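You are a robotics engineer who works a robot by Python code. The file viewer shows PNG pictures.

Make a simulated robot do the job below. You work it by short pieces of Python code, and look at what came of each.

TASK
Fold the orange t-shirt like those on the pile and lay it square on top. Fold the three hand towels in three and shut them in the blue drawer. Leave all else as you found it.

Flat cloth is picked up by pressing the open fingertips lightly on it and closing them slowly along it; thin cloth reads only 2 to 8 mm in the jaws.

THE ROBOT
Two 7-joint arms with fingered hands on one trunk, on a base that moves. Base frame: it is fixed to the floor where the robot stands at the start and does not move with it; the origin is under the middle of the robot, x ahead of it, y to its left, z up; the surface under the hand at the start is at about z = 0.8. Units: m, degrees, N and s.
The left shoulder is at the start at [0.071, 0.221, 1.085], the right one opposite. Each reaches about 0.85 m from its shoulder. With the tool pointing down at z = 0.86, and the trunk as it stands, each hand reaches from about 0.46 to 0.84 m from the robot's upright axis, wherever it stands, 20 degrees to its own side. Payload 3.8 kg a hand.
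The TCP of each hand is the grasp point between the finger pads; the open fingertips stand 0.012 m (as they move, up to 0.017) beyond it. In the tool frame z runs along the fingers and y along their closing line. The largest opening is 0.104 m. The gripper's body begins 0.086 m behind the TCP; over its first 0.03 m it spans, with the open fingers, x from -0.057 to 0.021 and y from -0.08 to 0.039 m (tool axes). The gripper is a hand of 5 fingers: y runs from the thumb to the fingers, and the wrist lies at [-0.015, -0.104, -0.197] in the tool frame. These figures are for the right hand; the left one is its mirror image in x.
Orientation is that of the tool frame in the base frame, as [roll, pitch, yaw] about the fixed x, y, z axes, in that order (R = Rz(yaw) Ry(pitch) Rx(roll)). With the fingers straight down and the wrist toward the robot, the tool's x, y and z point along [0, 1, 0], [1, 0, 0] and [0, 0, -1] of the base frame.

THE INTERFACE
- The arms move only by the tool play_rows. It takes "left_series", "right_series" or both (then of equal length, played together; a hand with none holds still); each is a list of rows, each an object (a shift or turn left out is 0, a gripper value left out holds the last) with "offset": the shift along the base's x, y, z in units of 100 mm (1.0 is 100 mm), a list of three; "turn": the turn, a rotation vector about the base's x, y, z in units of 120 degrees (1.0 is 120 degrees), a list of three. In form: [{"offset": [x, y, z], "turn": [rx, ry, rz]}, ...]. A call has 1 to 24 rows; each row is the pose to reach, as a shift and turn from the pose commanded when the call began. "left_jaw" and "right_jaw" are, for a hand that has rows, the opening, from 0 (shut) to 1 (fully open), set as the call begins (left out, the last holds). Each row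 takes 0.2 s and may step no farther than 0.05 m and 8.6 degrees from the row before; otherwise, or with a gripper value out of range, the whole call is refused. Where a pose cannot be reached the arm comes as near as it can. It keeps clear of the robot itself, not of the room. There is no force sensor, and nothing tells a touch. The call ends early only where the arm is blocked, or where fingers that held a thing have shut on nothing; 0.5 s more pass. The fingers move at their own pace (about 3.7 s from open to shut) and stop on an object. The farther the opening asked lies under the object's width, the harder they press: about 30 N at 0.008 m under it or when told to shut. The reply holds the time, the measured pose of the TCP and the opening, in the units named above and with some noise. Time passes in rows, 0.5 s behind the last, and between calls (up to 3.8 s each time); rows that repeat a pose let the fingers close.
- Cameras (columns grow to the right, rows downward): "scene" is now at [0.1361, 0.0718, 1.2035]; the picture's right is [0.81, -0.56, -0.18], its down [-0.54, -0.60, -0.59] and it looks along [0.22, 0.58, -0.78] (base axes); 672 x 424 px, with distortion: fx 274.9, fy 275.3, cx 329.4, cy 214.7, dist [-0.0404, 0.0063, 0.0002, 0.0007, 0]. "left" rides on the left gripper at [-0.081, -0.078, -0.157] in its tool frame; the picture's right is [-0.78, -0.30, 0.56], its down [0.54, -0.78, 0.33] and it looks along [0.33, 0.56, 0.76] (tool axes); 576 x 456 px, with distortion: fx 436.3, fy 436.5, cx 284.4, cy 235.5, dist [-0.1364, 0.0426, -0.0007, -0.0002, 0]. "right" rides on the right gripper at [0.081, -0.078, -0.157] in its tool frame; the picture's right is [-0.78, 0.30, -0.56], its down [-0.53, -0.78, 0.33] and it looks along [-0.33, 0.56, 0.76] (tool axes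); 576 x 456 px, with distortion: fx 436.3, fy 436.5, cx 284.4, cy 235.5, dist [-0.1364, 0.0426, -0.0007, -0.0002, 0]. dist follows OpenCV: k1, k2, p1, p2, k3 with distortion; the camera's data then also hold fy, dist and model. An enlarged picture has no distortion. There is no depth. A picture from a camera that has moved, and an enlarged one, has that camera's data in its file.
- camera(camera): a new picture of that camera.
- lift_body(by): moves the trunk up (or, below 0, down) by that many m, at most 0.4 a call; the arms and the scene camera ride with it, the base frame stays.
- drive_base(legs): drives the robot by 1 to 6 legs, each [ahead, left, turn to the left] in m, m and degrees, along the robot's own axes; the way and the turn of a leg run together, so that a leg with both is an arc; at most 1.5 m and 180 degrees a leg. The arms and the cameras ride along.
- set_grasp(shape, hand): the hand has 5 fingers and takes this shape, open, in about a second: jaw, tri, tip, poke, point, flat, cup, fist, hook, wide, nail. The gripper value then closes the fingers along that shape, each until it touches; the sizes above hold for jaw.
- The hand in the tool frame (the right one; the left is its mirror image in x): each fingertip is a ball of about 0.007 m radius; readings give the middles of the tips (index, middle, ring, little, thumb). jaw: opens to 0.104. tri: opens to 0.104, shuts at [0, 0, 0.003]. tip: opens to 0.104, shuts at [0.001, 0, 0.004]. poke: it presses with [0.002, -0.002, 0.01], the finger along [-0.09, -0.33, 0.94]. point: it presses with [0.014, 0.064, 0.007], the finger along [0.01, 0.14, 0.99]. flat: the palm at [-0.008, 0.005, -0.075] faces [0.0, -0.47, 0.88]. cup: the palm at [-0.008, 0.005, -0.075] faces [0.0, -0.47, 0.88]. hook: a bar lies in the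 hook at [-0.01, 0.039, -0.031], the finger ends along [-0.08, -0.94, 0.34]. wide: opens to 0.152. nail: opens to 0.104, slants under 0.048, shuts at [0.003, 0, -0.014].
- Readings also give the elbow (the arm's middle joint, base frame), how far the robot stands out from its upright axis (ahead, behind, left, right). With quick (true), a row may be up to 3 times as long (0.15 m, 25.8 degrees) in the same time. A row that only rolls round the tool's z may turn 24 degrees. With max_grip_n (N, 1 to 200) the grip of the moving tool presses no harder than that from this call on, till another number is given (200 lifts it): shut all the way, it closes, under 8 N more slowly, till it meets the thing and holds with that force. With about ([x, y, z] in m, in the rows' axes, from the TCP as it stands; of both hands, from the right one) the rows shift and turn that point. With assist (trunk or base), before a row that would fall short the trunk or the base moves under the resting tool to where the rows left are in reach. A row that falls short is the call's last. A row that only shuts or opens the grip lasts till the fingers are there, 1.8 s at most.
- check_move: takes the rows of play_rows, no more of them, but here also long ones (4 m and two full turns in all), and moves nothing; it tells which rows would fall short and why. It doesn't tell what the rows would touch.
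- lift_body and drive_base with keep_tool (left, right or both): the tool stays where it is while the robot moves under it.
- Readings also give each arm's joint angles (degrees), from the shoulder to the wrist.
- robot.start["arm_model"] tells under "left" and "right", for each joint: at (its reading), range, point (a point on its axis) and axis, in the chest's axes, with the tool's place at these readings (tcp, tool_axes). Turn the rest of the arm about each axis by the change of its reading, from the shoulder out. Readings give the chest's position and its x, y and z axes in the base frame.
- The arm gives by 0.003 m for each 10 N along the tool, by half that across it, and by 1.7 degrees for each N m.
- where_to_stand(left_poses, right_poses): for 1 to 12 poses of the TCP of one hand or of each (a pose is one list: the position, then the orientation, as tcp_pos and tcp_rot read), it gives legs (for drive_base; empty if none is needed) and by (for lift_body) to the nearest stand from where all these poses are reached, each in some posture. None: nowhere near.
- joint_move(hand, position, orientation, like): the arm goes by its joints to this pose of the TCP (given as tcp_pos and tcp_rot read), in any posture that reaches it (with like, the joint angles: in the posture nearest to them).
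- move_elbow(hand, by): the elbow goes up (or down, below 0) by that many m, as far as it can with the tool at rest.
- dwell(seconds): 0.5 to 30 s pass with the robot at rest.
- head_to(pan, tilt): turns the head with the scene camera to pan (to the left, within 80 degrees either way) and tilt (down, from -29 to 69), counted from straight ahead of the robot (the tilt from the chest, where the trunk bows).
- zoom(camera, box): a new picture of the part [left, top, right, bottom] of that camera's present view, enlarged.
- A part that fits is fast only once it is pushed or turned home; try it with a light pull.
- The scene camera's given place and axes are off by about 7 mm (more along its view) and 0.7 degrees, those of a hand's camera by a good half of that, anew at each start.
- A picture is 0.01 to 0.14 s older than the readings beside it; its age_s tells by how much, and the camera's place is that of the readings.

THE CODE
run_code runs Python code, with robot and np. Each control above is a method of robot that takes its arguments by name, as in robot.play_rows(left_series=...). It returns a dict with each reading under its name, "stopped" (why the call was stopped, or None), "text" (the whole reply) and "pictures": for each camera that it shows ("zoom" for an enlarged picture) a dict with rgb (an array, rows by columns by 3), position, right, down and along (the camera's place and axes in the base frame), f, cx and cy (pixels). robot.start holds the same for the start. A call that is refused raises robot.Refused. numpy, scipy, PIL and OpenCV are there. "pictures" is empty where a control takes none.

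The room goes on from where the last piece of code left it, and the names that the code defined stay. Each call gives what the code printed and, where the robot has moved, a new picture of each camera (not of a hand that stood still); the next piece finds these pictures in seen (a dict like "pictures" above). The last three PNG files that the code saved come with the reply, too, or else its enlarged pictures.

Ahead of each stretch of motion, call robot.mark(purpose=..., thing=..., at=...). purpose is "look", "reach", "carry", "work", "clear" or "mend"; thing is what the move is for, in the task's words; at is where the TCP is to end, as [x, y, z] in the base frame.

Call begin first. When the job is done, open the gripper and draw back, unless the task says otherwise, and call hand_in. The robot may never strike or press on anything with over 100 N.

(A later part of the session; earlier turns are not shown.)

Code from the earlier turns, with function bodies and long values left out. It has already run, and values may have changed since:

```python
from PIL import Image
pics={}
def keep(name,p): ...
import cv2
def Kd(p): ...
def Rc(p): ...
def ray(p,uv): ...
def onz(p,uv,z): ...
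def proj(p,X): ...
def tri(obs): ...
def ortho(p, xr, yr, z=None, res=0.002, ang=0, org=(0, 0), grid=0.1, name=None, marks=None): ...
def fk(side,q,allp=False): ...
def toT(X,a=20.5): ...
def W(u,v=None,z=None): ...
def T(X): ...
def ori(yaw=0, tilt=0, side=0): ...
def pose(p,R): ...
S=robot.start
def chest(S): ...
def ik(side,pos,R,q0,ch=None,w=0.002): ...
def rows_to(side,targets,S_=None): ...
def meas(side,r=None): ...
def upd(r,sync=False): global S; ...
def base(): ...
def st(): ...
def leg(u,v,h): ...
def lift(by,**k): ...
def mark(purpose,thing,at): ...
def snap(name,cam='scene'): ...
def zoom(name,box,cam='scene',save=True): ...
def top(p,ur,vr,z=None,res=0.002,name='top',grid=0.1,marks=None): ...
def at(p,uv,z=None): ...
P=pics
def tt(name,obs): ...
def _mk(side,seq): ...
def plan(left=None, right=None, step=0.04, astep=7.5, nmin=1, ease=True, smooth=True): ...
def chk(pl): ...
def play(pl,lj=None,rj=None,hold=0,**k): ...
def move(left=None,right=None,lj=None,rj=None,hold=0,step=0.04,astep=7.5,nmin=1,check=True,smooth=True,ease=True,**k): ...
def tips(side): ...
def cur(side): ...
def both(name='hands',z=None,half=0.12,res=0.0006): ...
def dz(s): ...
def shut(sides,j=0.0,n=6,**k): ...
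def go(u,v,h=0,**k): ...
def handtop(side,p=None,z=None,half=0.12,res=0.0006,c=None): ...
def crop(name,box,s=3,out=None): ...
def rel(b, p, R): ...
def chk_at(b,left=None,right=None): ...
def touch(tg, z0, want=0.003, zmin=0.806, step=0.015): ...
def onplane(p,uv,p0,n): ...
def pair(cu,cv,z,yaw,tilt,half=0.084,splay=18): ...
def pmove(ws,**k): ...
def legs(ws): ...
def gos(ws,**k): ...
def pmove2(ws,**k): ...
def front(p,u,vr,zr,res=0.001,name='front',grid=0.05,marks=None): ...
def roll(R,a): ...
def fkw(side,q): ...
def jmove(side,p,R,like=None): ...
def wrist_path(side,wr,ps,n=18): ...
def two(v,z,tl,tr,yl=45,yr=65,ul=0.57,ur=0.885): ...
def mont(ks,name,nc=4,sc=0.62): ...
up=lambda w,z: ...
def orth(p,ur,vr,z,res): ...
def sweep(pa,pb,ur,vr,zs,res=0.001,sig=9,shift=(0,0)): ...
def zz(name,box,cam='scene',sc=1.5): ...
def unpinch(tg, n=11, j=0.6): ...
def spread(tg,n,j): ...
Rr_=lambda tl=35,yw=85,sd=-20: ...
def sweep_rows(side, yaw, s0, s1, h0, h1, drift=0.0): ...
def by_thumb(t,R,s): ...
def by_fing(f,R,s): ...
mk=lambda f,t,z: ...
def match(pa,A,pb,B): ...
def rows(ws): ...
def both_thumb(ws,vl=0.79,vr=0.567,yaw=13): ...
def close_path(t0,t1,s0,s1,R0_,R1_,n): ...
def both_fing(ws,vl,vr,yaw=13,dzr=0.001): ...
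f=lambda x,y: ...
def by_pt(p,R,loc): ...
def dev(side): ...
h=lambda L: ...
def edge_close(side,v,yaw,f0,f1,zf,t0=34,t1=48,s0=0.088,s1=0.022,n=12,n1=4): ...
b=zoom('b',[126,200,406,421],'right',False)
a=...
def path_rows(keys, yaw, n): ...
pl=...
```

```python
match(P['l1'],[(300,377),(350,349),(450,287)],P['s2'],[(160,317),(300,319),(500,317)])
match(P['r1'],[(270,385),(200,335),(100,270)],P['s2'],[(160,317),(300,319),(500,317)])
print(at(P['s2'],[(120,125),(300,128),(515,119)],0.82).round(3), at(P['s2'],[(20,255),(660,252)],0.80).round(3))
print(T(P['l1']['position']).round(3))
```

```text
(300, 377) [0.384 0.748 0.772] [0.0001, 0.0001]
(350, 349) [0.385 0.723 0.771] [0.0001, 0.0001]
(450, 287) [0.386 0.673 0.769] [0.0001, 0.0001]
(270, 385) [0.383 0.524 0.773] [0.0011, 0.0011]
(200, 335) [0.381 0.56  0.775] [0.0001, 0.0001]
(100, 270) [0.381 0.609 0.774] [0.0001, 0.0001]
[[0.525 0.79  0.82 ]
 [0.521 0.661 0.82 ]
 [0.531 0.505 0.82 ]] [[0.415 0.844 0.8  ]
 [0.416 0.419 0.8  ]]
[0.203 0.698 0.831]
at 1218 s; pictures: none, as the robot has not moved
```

```python
pl={'left':path_rows([(0,0.362,0.744,0.757,0.098,53),(0.4,0.366,0.737,0.745,0.114,53),(1,0.41,0.736,0.745,0.114,53)],-13,7),
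    'right':path_rows([(0,0.364,0.53,0.758,0.098,53),(0.4,0.368,0.529,0.746,0.114,53),(1,0.412,0.529,0.746,0.114,53)],13,7)}
print(chk(pl)[:200]); play(pl,lj=0.95,rj=0.95); print(dev('left'),dev('right'))
a=snap('a','left'); b=snap('b','right'); Image.fromarray(np.hstack([a['rgb'],b['rgb']])).save('tips0.png')
mark('reach','blue hand towel',(0.415,0.734,0.815))
pl={'left':path_rows([(0,0.41,0.736,0.745,0.114,53),(0.15,0.408,0.736,0.76,0.10,53),(0.55,0.407,0.736,0.797,0.06,52),(0.9,0.407,0.736,0.809,0.022,50),(1,0.407,0.736,0.81,0.02,50)],-13,18),
    'right':path_rows([(0,0.412,0.529,0.746,0.114,53),(0.15,0.41,0.529,0.761,0.10,53),(0.55,0.409,0.529,0.798,0.06,52),(0.9,0.409,0.529,0.81,0.022,50),(1,0.409,0.529,0.811,0.02,50)],13,18)}
play(pl,lj=0.0,rj=0.0)
print(S['left_gripper_width'],S['right_gripper_width'],dev('left'),dev('right')); print(np.round(tips('left'),3)[[0,1,4]],np.round(tips('right'),3)[[0,1,4]])
a=zoom('a',[170,200,450,421],'left',False); b=zoom('b',[126,200,406,421],'right',False); Image.fromarray(np.clip(np.hstack([a['rgb'],b['rgb']]).astype(float)**0.7*6.0,0,255).astype(np.uint8)).save('tips.png')
```

```text
every row is in reach
[ 0.0008 -0.0005 -0.0009] [ 0.0014 -0.0006 -0.0008]
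0.0036 0.0014 [ 0.0008 -0.0009  0.    ] [ 0.0005 -0.0003  0.0005]
[[0.419 0.726 0.823]
 [0.42  0.743 0.82 ]
 [0.405 0.736 0.806]] [[0.419 0.538 0.822]
 [0.424 0.522 0.824]
 [0.405 0.528 0.806]]
at 1225 s; pictures: scene, right, left, tips0.png, tips.png
```

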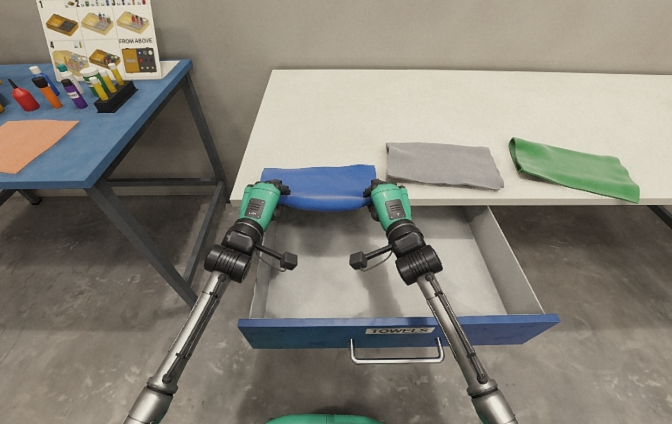

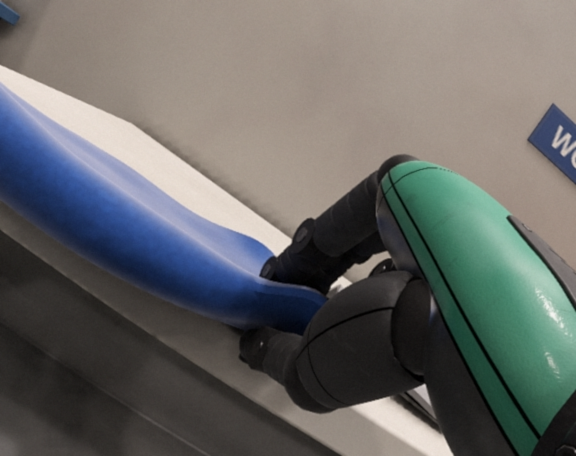

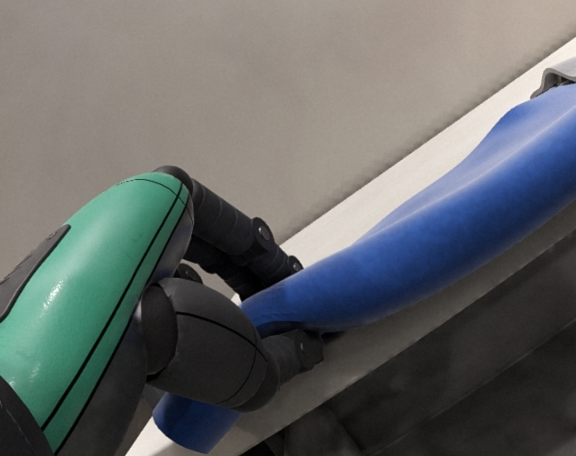

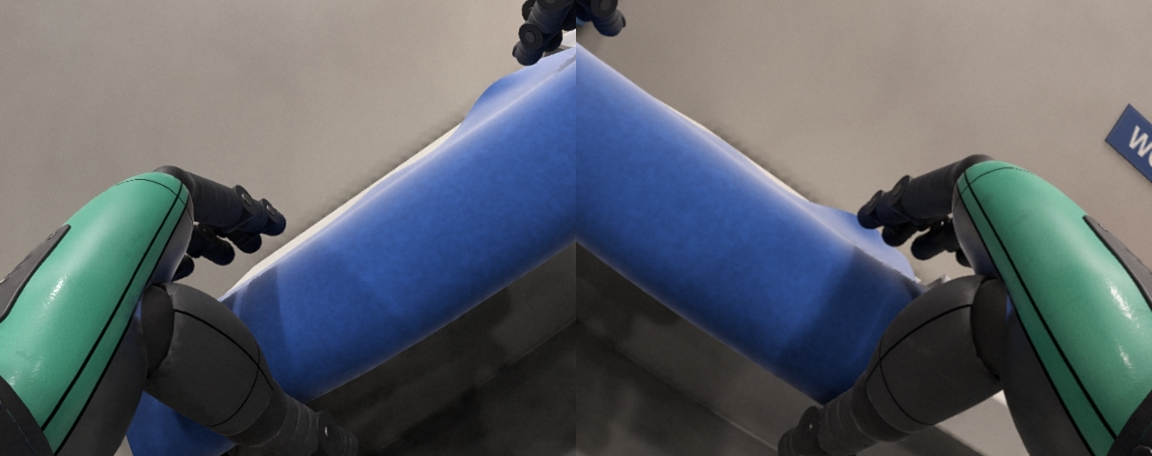

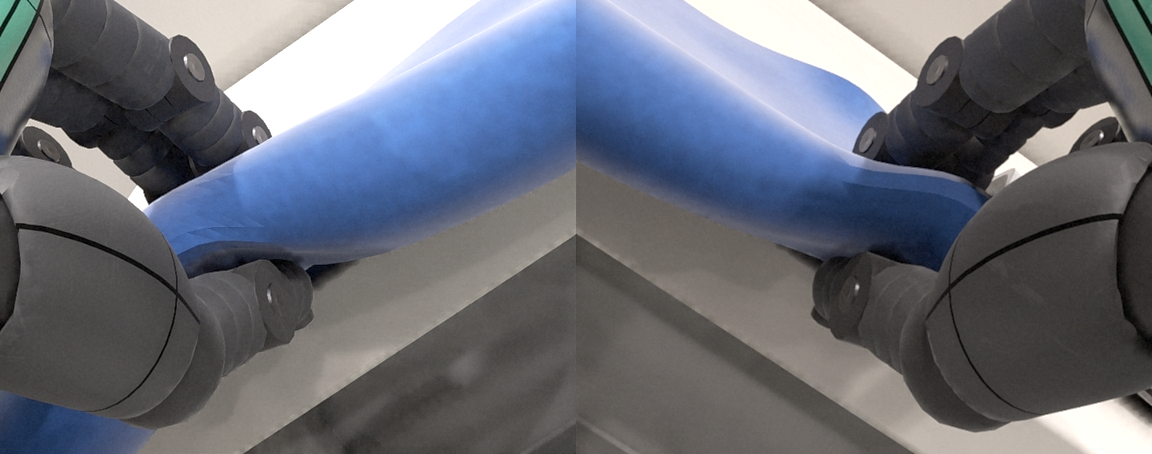

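```python
import inspect
st()
snap('s0','scene'); snap('l0','left'); snap('r0','right')
```

```text
t 1224.3 base [-0.191  0.628  0.   ] trunk [-0.234, 0.222] chest [-0.183  0.625  1.162] pitch 7.5
  left [0.4118 0.7341 0.8196] cmd [0.411  0.7351 0.8196] rot [129.7   0.1  97.2] w 0.0036 q [7.0, 8.2, -14.2, 97.5, -7.7, -7.9, 15.6] elb [-0.12  0.88  0.87]
  right [0.4135 0.5296 0.8211] cmd [0.413  0.5299 0.8206] rot [129.6   0.  123.5] w 0.0014 q [8.2, 7.9, -16.5, 96.7, -19.3, -8.7, 27.0] elb [-0.11  0.37  0.87]
at 1225 s; pictures: none, as the robot has not moved
```

```python
Image.fromarray(cv2.resize(pics['s0']['rgb'],None,fx=1.6,fy=1.6,interpolation=cv2.INTER_CUBIC)).save('a.png')
Image.fromarray(np.hstack([pics['l0']['rgb'],pics['r0']['rgb']])).save('b.png')
print(tips('left').round(3)); print(tips('right').round(3))
```

```text
[[0.419 0.726 0.823]
 [0.42  0.743 0.82 ]
 [0.42  0.76  0.82 ]
 [0.413 0.778 0.829]
 [0.405 0.736 0.806]]
[[0.419 0.538 0.822]
 [0.424 0.522 0.824]
 [0.421 0.502 0.821]
 [0.416 0.486 0.83 ]
 [0.405 0.528 0.806]]
at 1225 s; pictures: a.png, b.png
```

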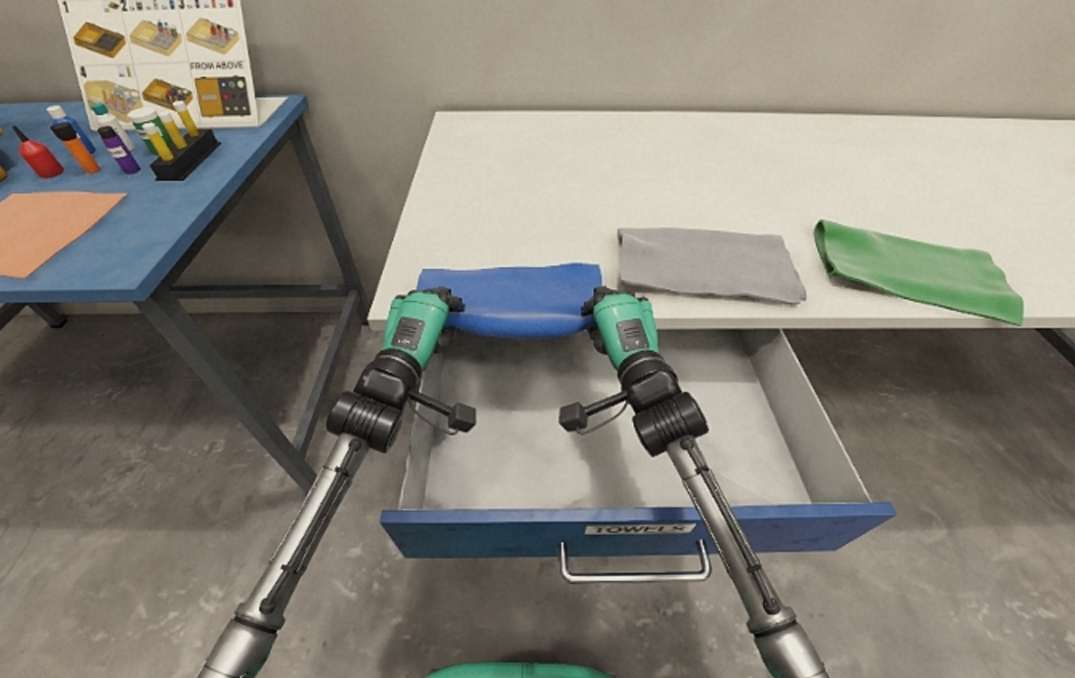

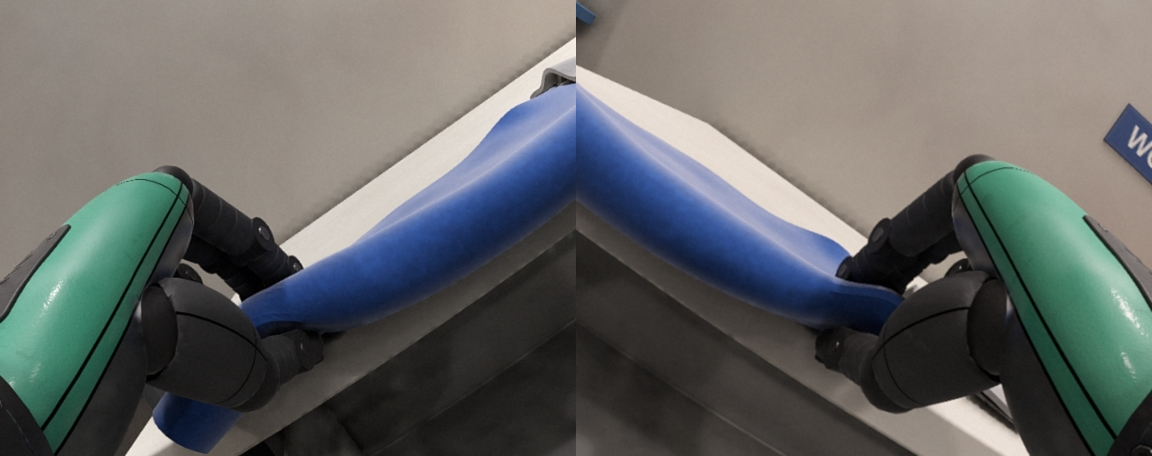

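```python
print(S['text'])
vL,vR=0.575,0.37
b=(-0.191,0.468,0)
l,r=rows([(0.35,0.90,45),(0.35,0.85,42),(0.39,0.775,40),(0.36,0.735,28),(0.32,0.695,16),(0.29,0.668,8)])
print(chk_at(b,l,r))
```

```text
t: 1224.3
left_tcp_pos: [0.1315, 0.8314, 0.8196]
left_tcp_rot: [129.7, 0.1, 97.2]
left_gripper_width: 0.0036
left_shape: jaw
left_fingertips: [[-0.0062, 0.0083, 0.0045], [0.011, 0.0039, 0.0047], [0.0267, 0.0013, 0.0012], [0.0428, 0.0016, -0.0128], [0.0001, -0.0149, 0.0033]]
left_joint angles: [7.0, 8.2, -14.2, 97.5, -7.7, -7.9, 15.6]
left_elbow: [-0.4149, 0.785, 0.8662]
right_tcp_pos: [0.2041, 0.6402, 0.8211]
right_tcp_rot: [129.6, 0.0, 123.5]
right_gripper_width: 0.0014
right_shape: jaw
right_fingertips: [[0.0064, 0.0059, 0.005], [-0.0102, 0.008, 0.0045], [-0.0283, 0.001, 0.0008], [-0.0433, 0.0019, -0.012], [0.0001, -0.0174, 0.0034]]
right_joint angles: [8.2, 7.9, -16.5, 96.7, -19.3, -8.7, 27.0]
right_elbow: [-0.234, 0.31, 0.8671]
left joints allow a turn about the tool's z of: [300.0, -10.0]
right joints allow a turn about the tool's z of: [10.0, -300.0]
trunk travel left (down, up): [-0.234, 0.222]
robot x, y, heading: [-0.3973, 0.5227, 20.3]
stands out: [0.63, 0.36, 0.33, 0.33]
chest position: [-0.3884, 0.5229, 1.1617]
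chest axes: [[0.9306, 0.3421, -0.1303], [-0.345, 0.9386, 0.0], [0.1223, 0.045, 0.9915]]
head pan, tilt: [-0.1, 41.9]
every row is in reach
at 1225 s; pictures: scene
```

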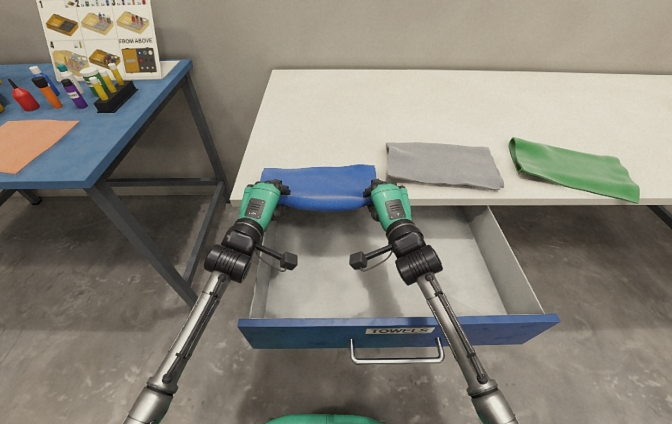

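```python
mark('carry','blue hand towel',(0.29,0.47,0.668))
vL,vR=0.7355,0.5295
l,r=rows([(0.405,0.855,50),(0.385,0.895,48),(0.35,0.905,45)])
move(left=l,right=r,step=0.02)
st()
snap('s1'); zz('a',(220,130,460,290)); snap('l1','left'); snap('r1','right')
Image.fromarray(np.hstack([pics['l1']['rgb'],pics['r1']['rgb']])).save('b.png')
```

```text
t 1226.5 base [-0.191  0.628  0.   ] trunk [-0.234, 0.222] chest [-0.183  0.625  1.162] pitch 7.5
  left [0.3501 0.7351 0.9049] cmd [0.35   0.7355 0.905 ] rot [135.1   0.1  97.2] w 0.0 q [1.2, 15.0, -15.5, 123.6, -4.6, -32.2, 17.2] elb [-0.15  0.91  0.87]
  right [0.3494 0.5302 0.905 ] cmd [0.35   0.5295 0.905 ] rot [134.9  -0.1 123.4] w 0.0 q [3.9, 18.8, -20.9, 123.0, -12.9, -33.7, 28.4] elb [-0.13  0.32  0.88]
at 1229 s; pictures: scene, right, left, a.png, b.png
```

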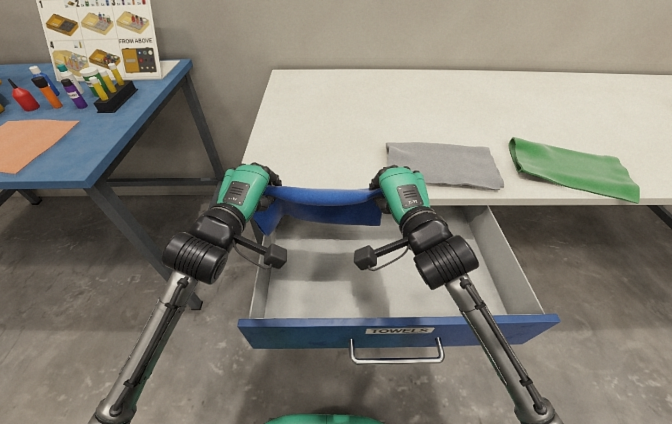

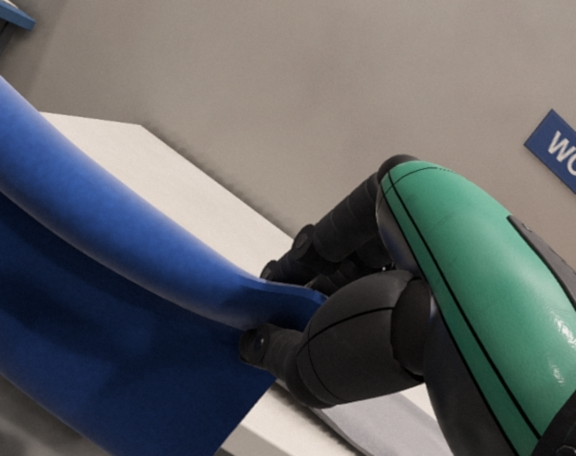

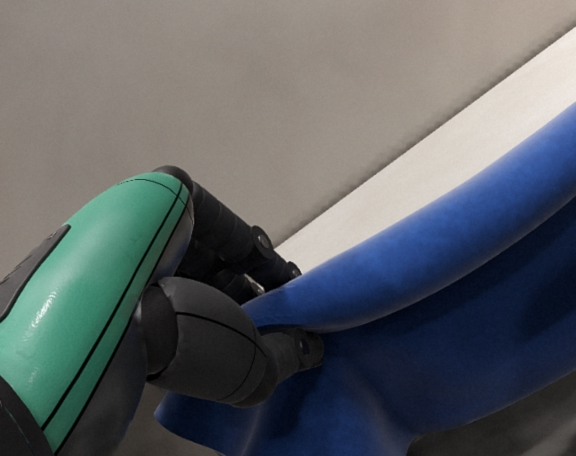

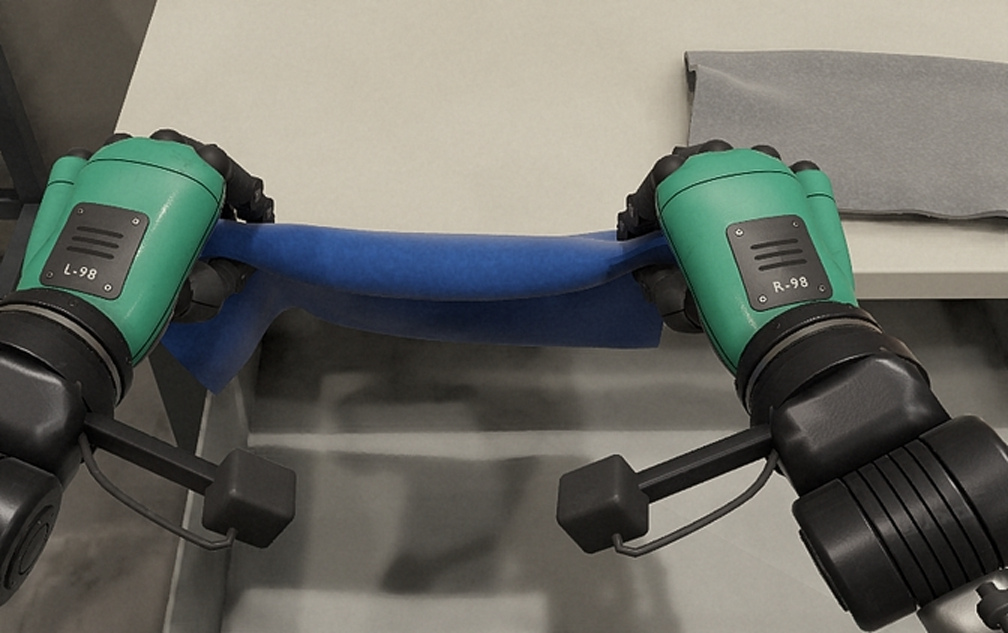

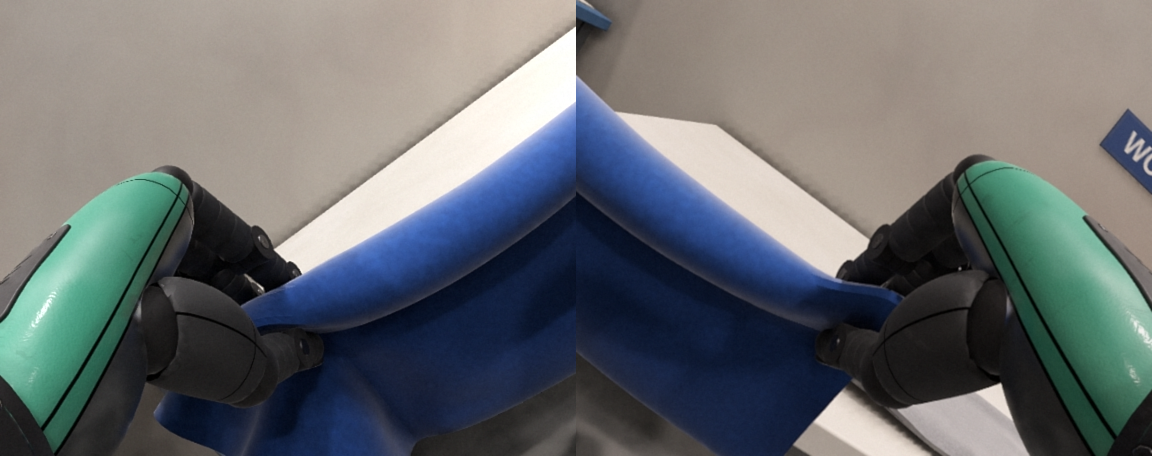

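```python
pics['z1']=pics['a']
try:
    tt('br',[('a',(660/1.5,347/1.5)),('r1',(213,457))])
except Exception as e: print(e)
go(-0.191,0.468,0)
st()
snap('s2'); zz('a',(220,130,460,290)); snap('l2','left'); snap('r2','right')
Image.fromarray(np.hstack([pics['l2']['rgb'],pics['r2']['rgb']])).save('b.png')
```

```text
br [0.3106 0.5232 0.8553] [0.0017, 0.0017]
t 1234.5 base [-0.191  0.464 -0.3  ] trunk [-0.234, 0.222] chest [-0.183  0.469  1.162] pitch 7.5
  left [0.3498 0.5787 0.9046] cmd [0.3498 0.5787 0.9046] rot [135.1   0.1  97.5] w 0.0 q [1.0, 14.5, -15.5, 123.7, -5.4, -32.4, 17.2] elb [-0.15  0.75  0.87]
  right [0.3499 0.3731 0.9052] cmd [0.3499 0.3731 0.9052] rot [135.    0.  123.3] w 0.0 q [4.0, 18.9, -20.9, 122.9, -12.7, -33.6, 28.4] elb [-0.13  0.16  0.88]
at 1237 s; pictures: scene, right, left, a.png, b.png
```

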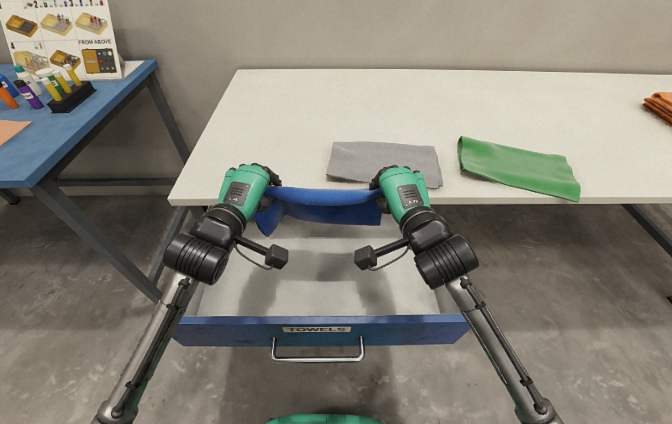

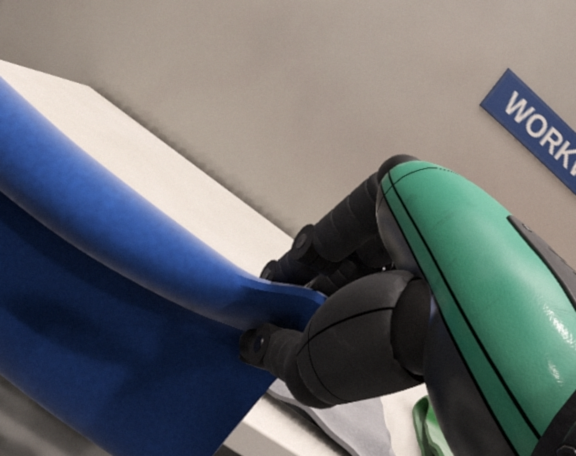

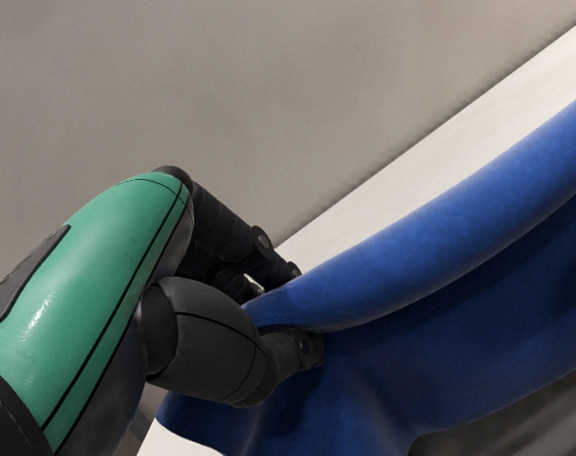

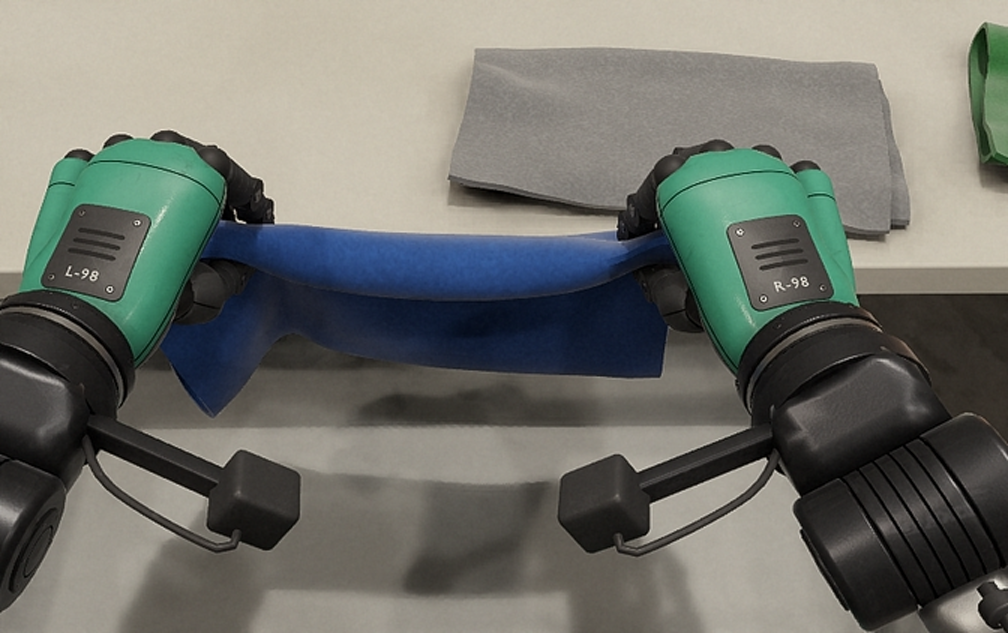

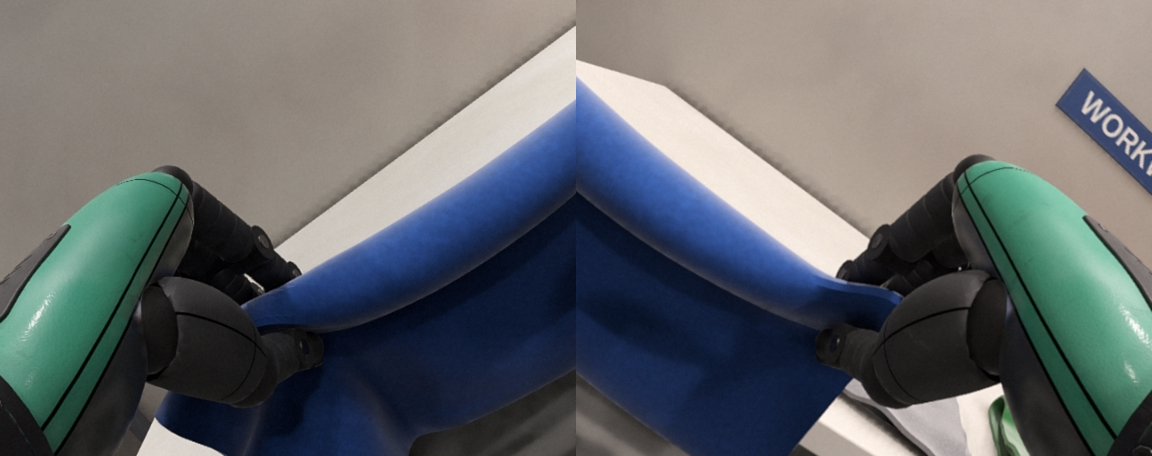

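```python
p=pics['a']
for nm,px in (('br',(662/1.5,377/1.5)),('bl',(212/1.5,415/1.5)),('mid',(400/1.5,360/1.5))):
    print(nm,[ (z,np.round(at(p,[px],z)[0],3)) for z in (0.76,0.78,0.80,0.82)])
```

```text
br [(0.76, array([0.365, 0.341, 0.76 ])), (0.78, array([0.349, 0.346, 0.78 ])), (0.8, array([0.334, 0.35 , 0.8  ])), (0.82, array([0.318, 0.355, 0.82 ]))]
bl [(0.76, array([0.337, 0.614, 0.76 ])), (0.78, array([0.322, 0.608, 0.78 ])), (0.8, array([0.308, 0.602, 0.8  ])), (0.82, array([0.293, 0.597, 0.82 ]))]
mid [(0.76, array([0.379, 0.503, 0.76 ])), (0.78, array([0.363, 0.501, 0.78 ])), (0.8, array([0.346, 0.5  , 0.8  ])), (0.82, array([0.33 , 0.498, 0.82 ]))]
at 1237 s; pictures: none, as the robot has not moved
```

```python
vL,vR=0.579,0.372
l,r=rows([(0.36,0.83,44),(0.382,0.778,42),(0.382,0.757,40),(0.345,0.745,33)])
move(left=l,right=r,step=0.022)
st()
snap('s3'); zz('a',(220,150,460,310)); snap('l3','left'); snap('r3','right')
Image.fromarray(np.hstack([pics['l3']['rgb'],pics['r3']['rgb']])).save('b.png')
```

```text
t 1239.9 base [-0.191  0.464 -0.1  ] trunk [-0.234, 0.222] chest [-0.183  0.466  1.162] pitch 7.5
  left [0.3446 0.5755 0.7448] cmd [0.345 0.579 0.745] rot [146.9  -0.2  97.3] w 0.0 q [-0.3, 12.0, -17.3, 103.7, -7.0, -23.4, 16.8] elb [-0.15  0.74  0.87]
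  right [0.3449 0.37   0.7445] cmd [0.345 0.372 0.745] rot [146.7  -0.3 123.2] w 0.0 q [2.0, 14.9, -22.2, 102.8, -14.9, -24.2, 28.6] elb [-0.14  0.18  0.87]
at 1240 s; pictures: scene, right, left, a.png, b.png
```

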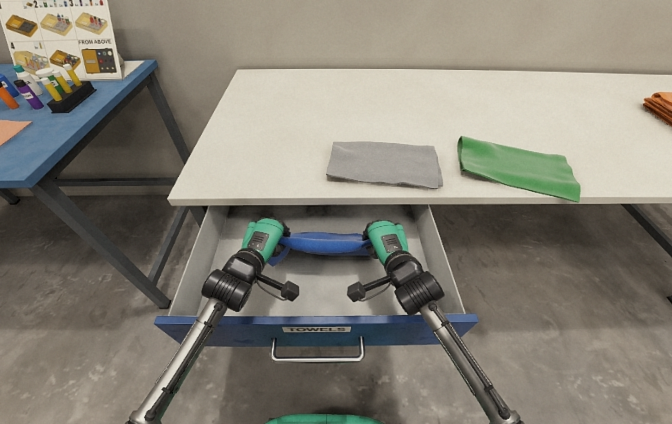

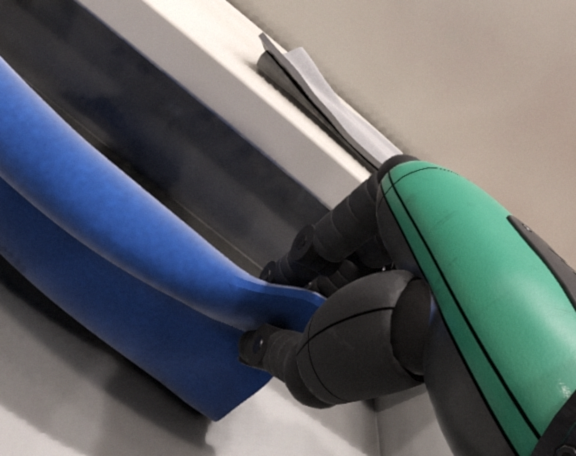

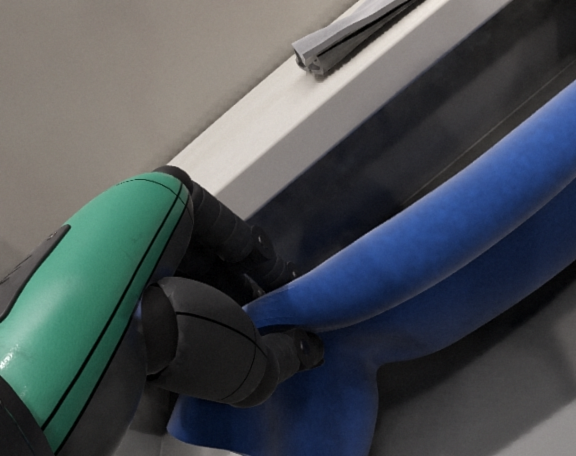

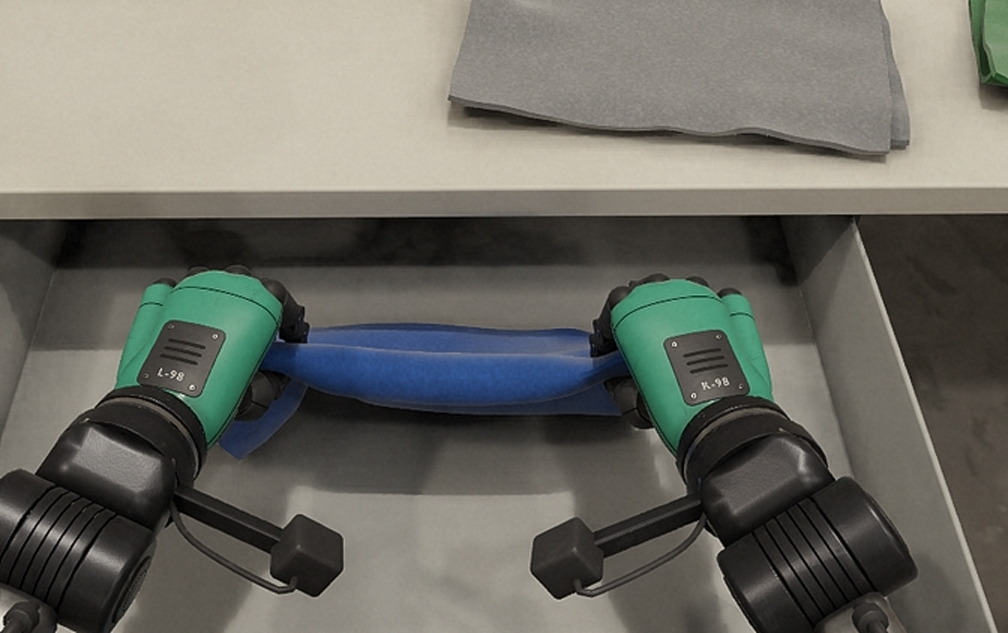

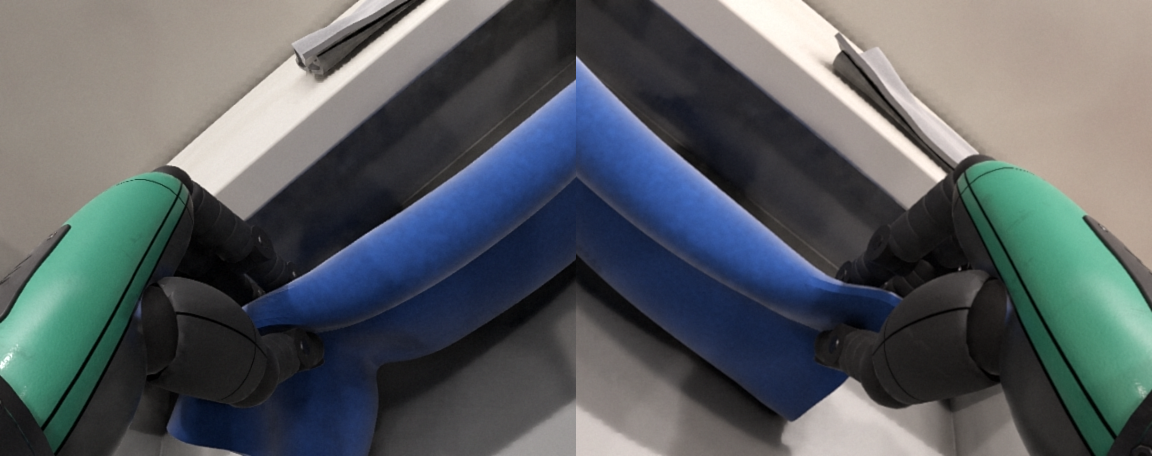

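```python
vL,vR=0.579,0.371
l,r=rows([(0.31,0.73,24),(0.28,0.705,14)])
move(left=l,right=r,step=0.018,astep=5)
st()
snap('s4'); zz('a',(220,170,460,330)); snap('l4','left'); snap('r4','right')
Image.fromarray(np.hstack([pics['l4']['rgb'],pics['r4']['rgb']])).save('b.png')
```

```text
t 1241.5 base [-0.191  0.464 -0.1  ] trunk [-0.234, 0.222] chest [-0.183  0.466  1.161] pitch 7.5
  left [0.2792 0.575  0.7049] cmd [0.28  0.579 0.705] rot [165.9  -0.1  97.1] w 0.0 q [-2.7, 14.9, -20.2, 110.1, -1.8, -45.0, 15.3] elb [-0.17  0.75  0.87]
  right [0.279  0.3702 0.7052] cmd [0.28  0.371 0.705] rot [165.6  -0.4 123.3] w 0.0 q [1.2, 20.5, -27.4, 109.4, -4.9, -45.7, 26.3] elb [-0.15  0.16  0.88]
at 1241 s; pictures: scene, right, left, a.png, b.png
```

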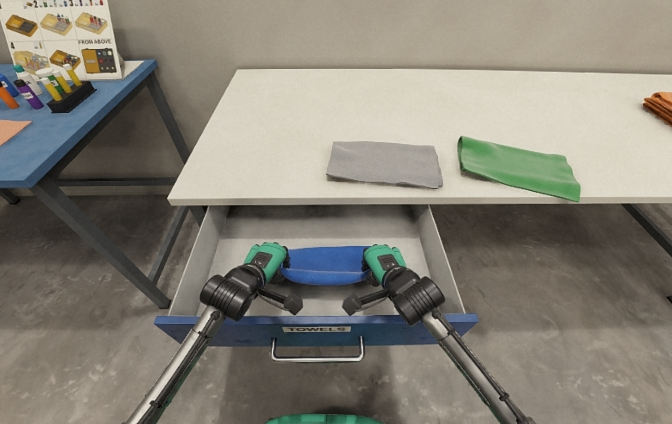

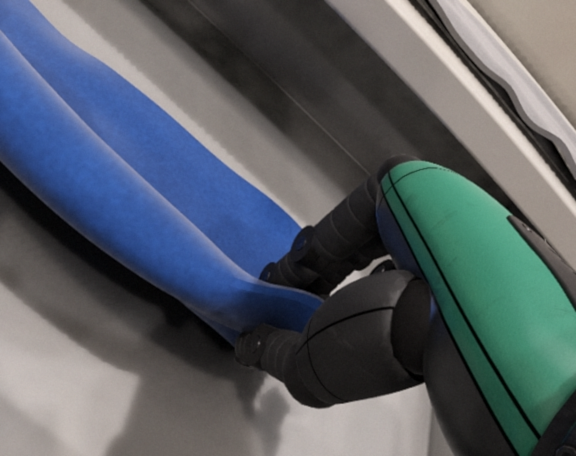

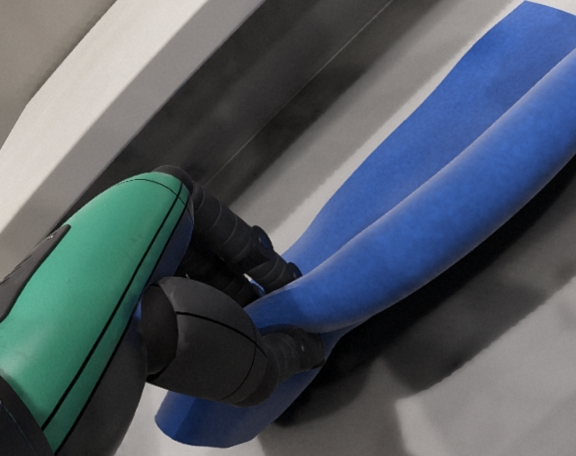

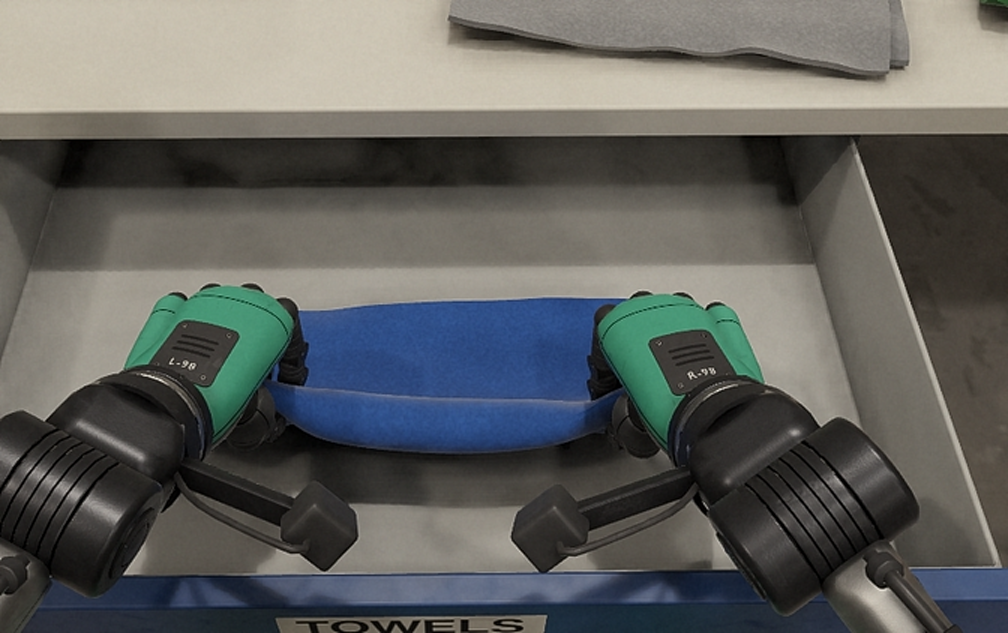

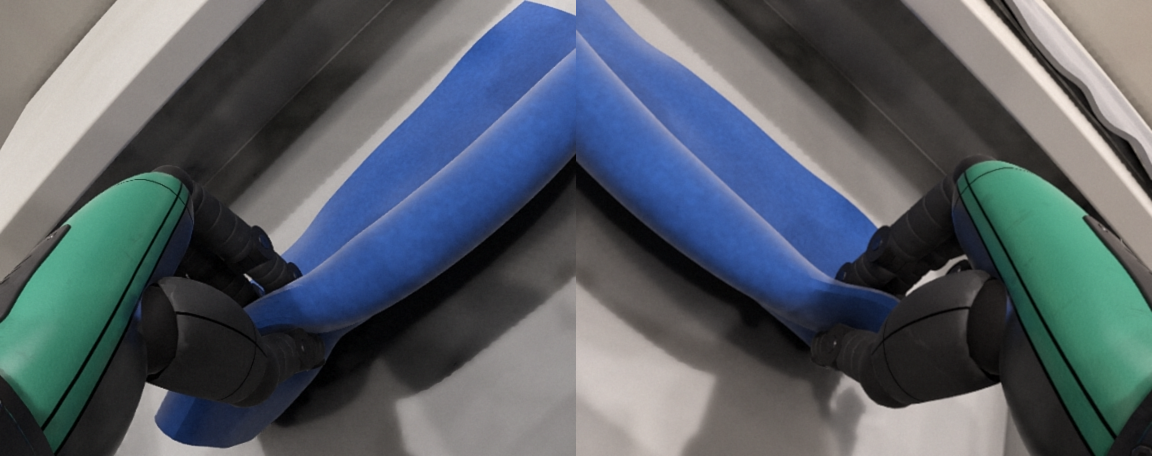

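```python
print(at(pics['a'],[(450/1.5,300/1.5),(320/1.5,310/1.5)],0.65))
l,r=rows([(0.26,0.68,7),(0.25,0.662,4)])
move(left=l,right=r,step=0.015,astep=4)
st()
snap('s5'); zz('a',(220,170,460,330)); snap('l5','left'); snap('r5','right')
Image.fromarray(np.hstack([pics['l5']['rgb'],pics['r5']['rgb']])).save('b.png')
```

```text
[[0.37850453 0.47243402 0.65      ]
 [0.37041689 0.56303946 0.65      ]]
t 1242.7 base [-0.191  0.464 -0.1  ] trunk [-0.234, 0.222] chest [-0.185  0.466  1.162] pitch 7.4
  left [0.2516 0.5745 0.6686] cmd [0.25  0.579 0.662] rot [175.2  -0.1  97.3] w 0.0 q [-1.9, 14.2, -21.6, 106.8, -0.3, -52.0, 14.7] elb [-0.16  0.75  0.87]
  right [0.2535 0.3703 0.6727] cmd [0.25  0.371 0.662] rot [174.6  -0.2 123.3] w 0.0 q [2.4, 20.0, -29.1, 106.5, -1.2, -52.3, 24.6] elb [-0.14  0.16  0.88]
at 1243 s; pictures: scene, right, left, a.png, b.png
```

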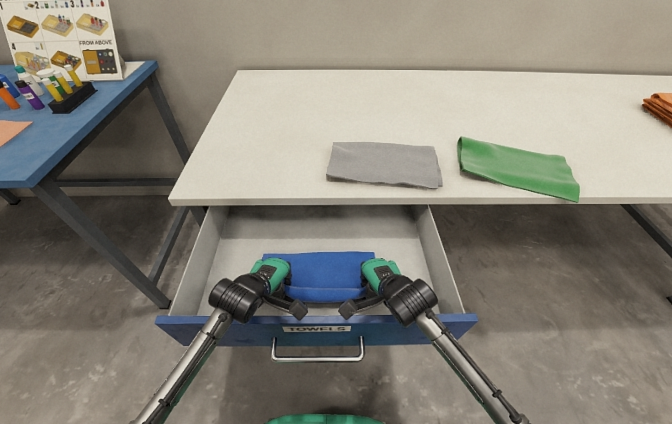

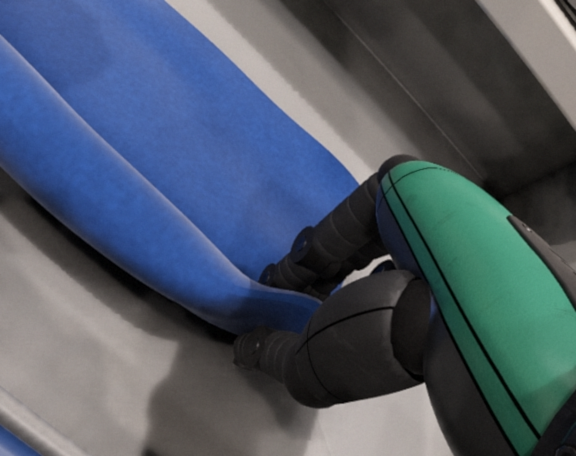

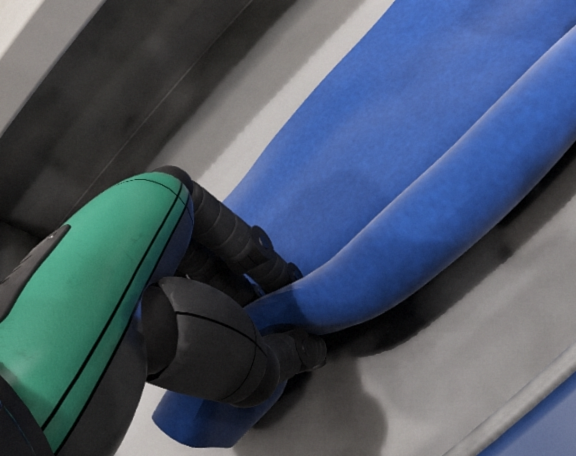

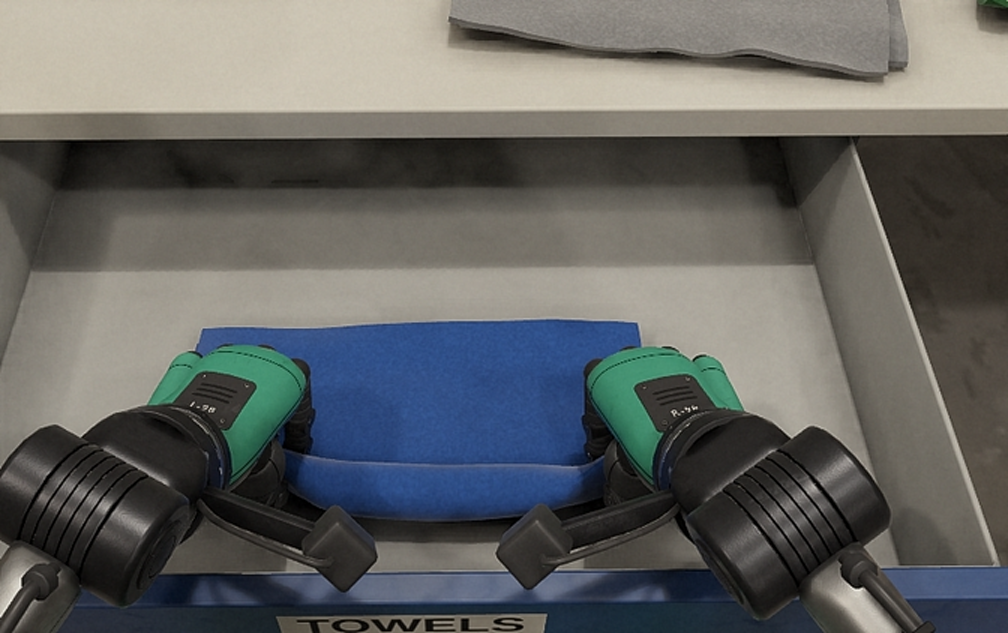

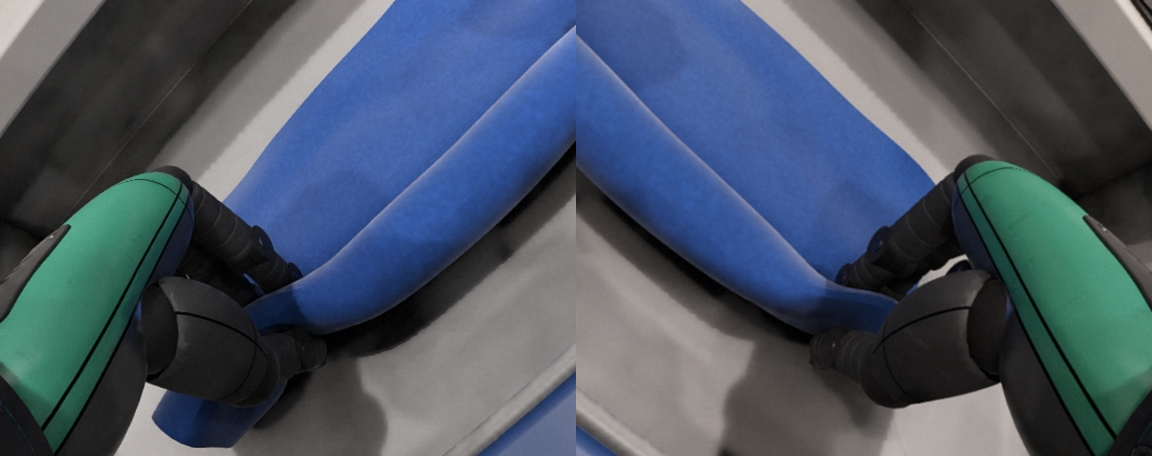

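```python
mark('clear','blue hand towel',(0.27,0.47,0.80))
l,r=rows([(0.25,0.68,4)])
move(left=l,right=r,lj=0.3,rj=0.3,nmin=2,hold=4)
st()
snap('s6'); zz('a',(220,170,460,330)); snap('l6','left'); snap('r6','right')
Image.fromarray(np.hstack([pics['l6']['rgb'],pics['r6']['rgb']])).save('b.png')
```

```text
t 1245.2 base [-0.191  0.464 -0.1  ] trunk [-0.234, 0.222] chest [-0.183  0.466  1.161] pitch 7.5
  left [0.2501 0.5769 0.6803] cmd [0.25  0.579 0.68 ] rot [176.2  -0.2  97.3] w 0.0324 q [-1.9, 14.7, -21.3, 109.4, 0.5, -55.3, 14.3] elb [-0.16  0.75  0.87]
  right [0.2499 0.3694 0.6798] cmd [0.25  0.371 0.68 ] rot [176.   -0.1 123.3] w 0.0248 q [2.5, 20.3, -28.9, 108.6, -0.4, -55.4, 24.1] elb [-0.14  0.16  0.88]
at 1245 s; pictures: scene, right, left, a.png, b.png
```

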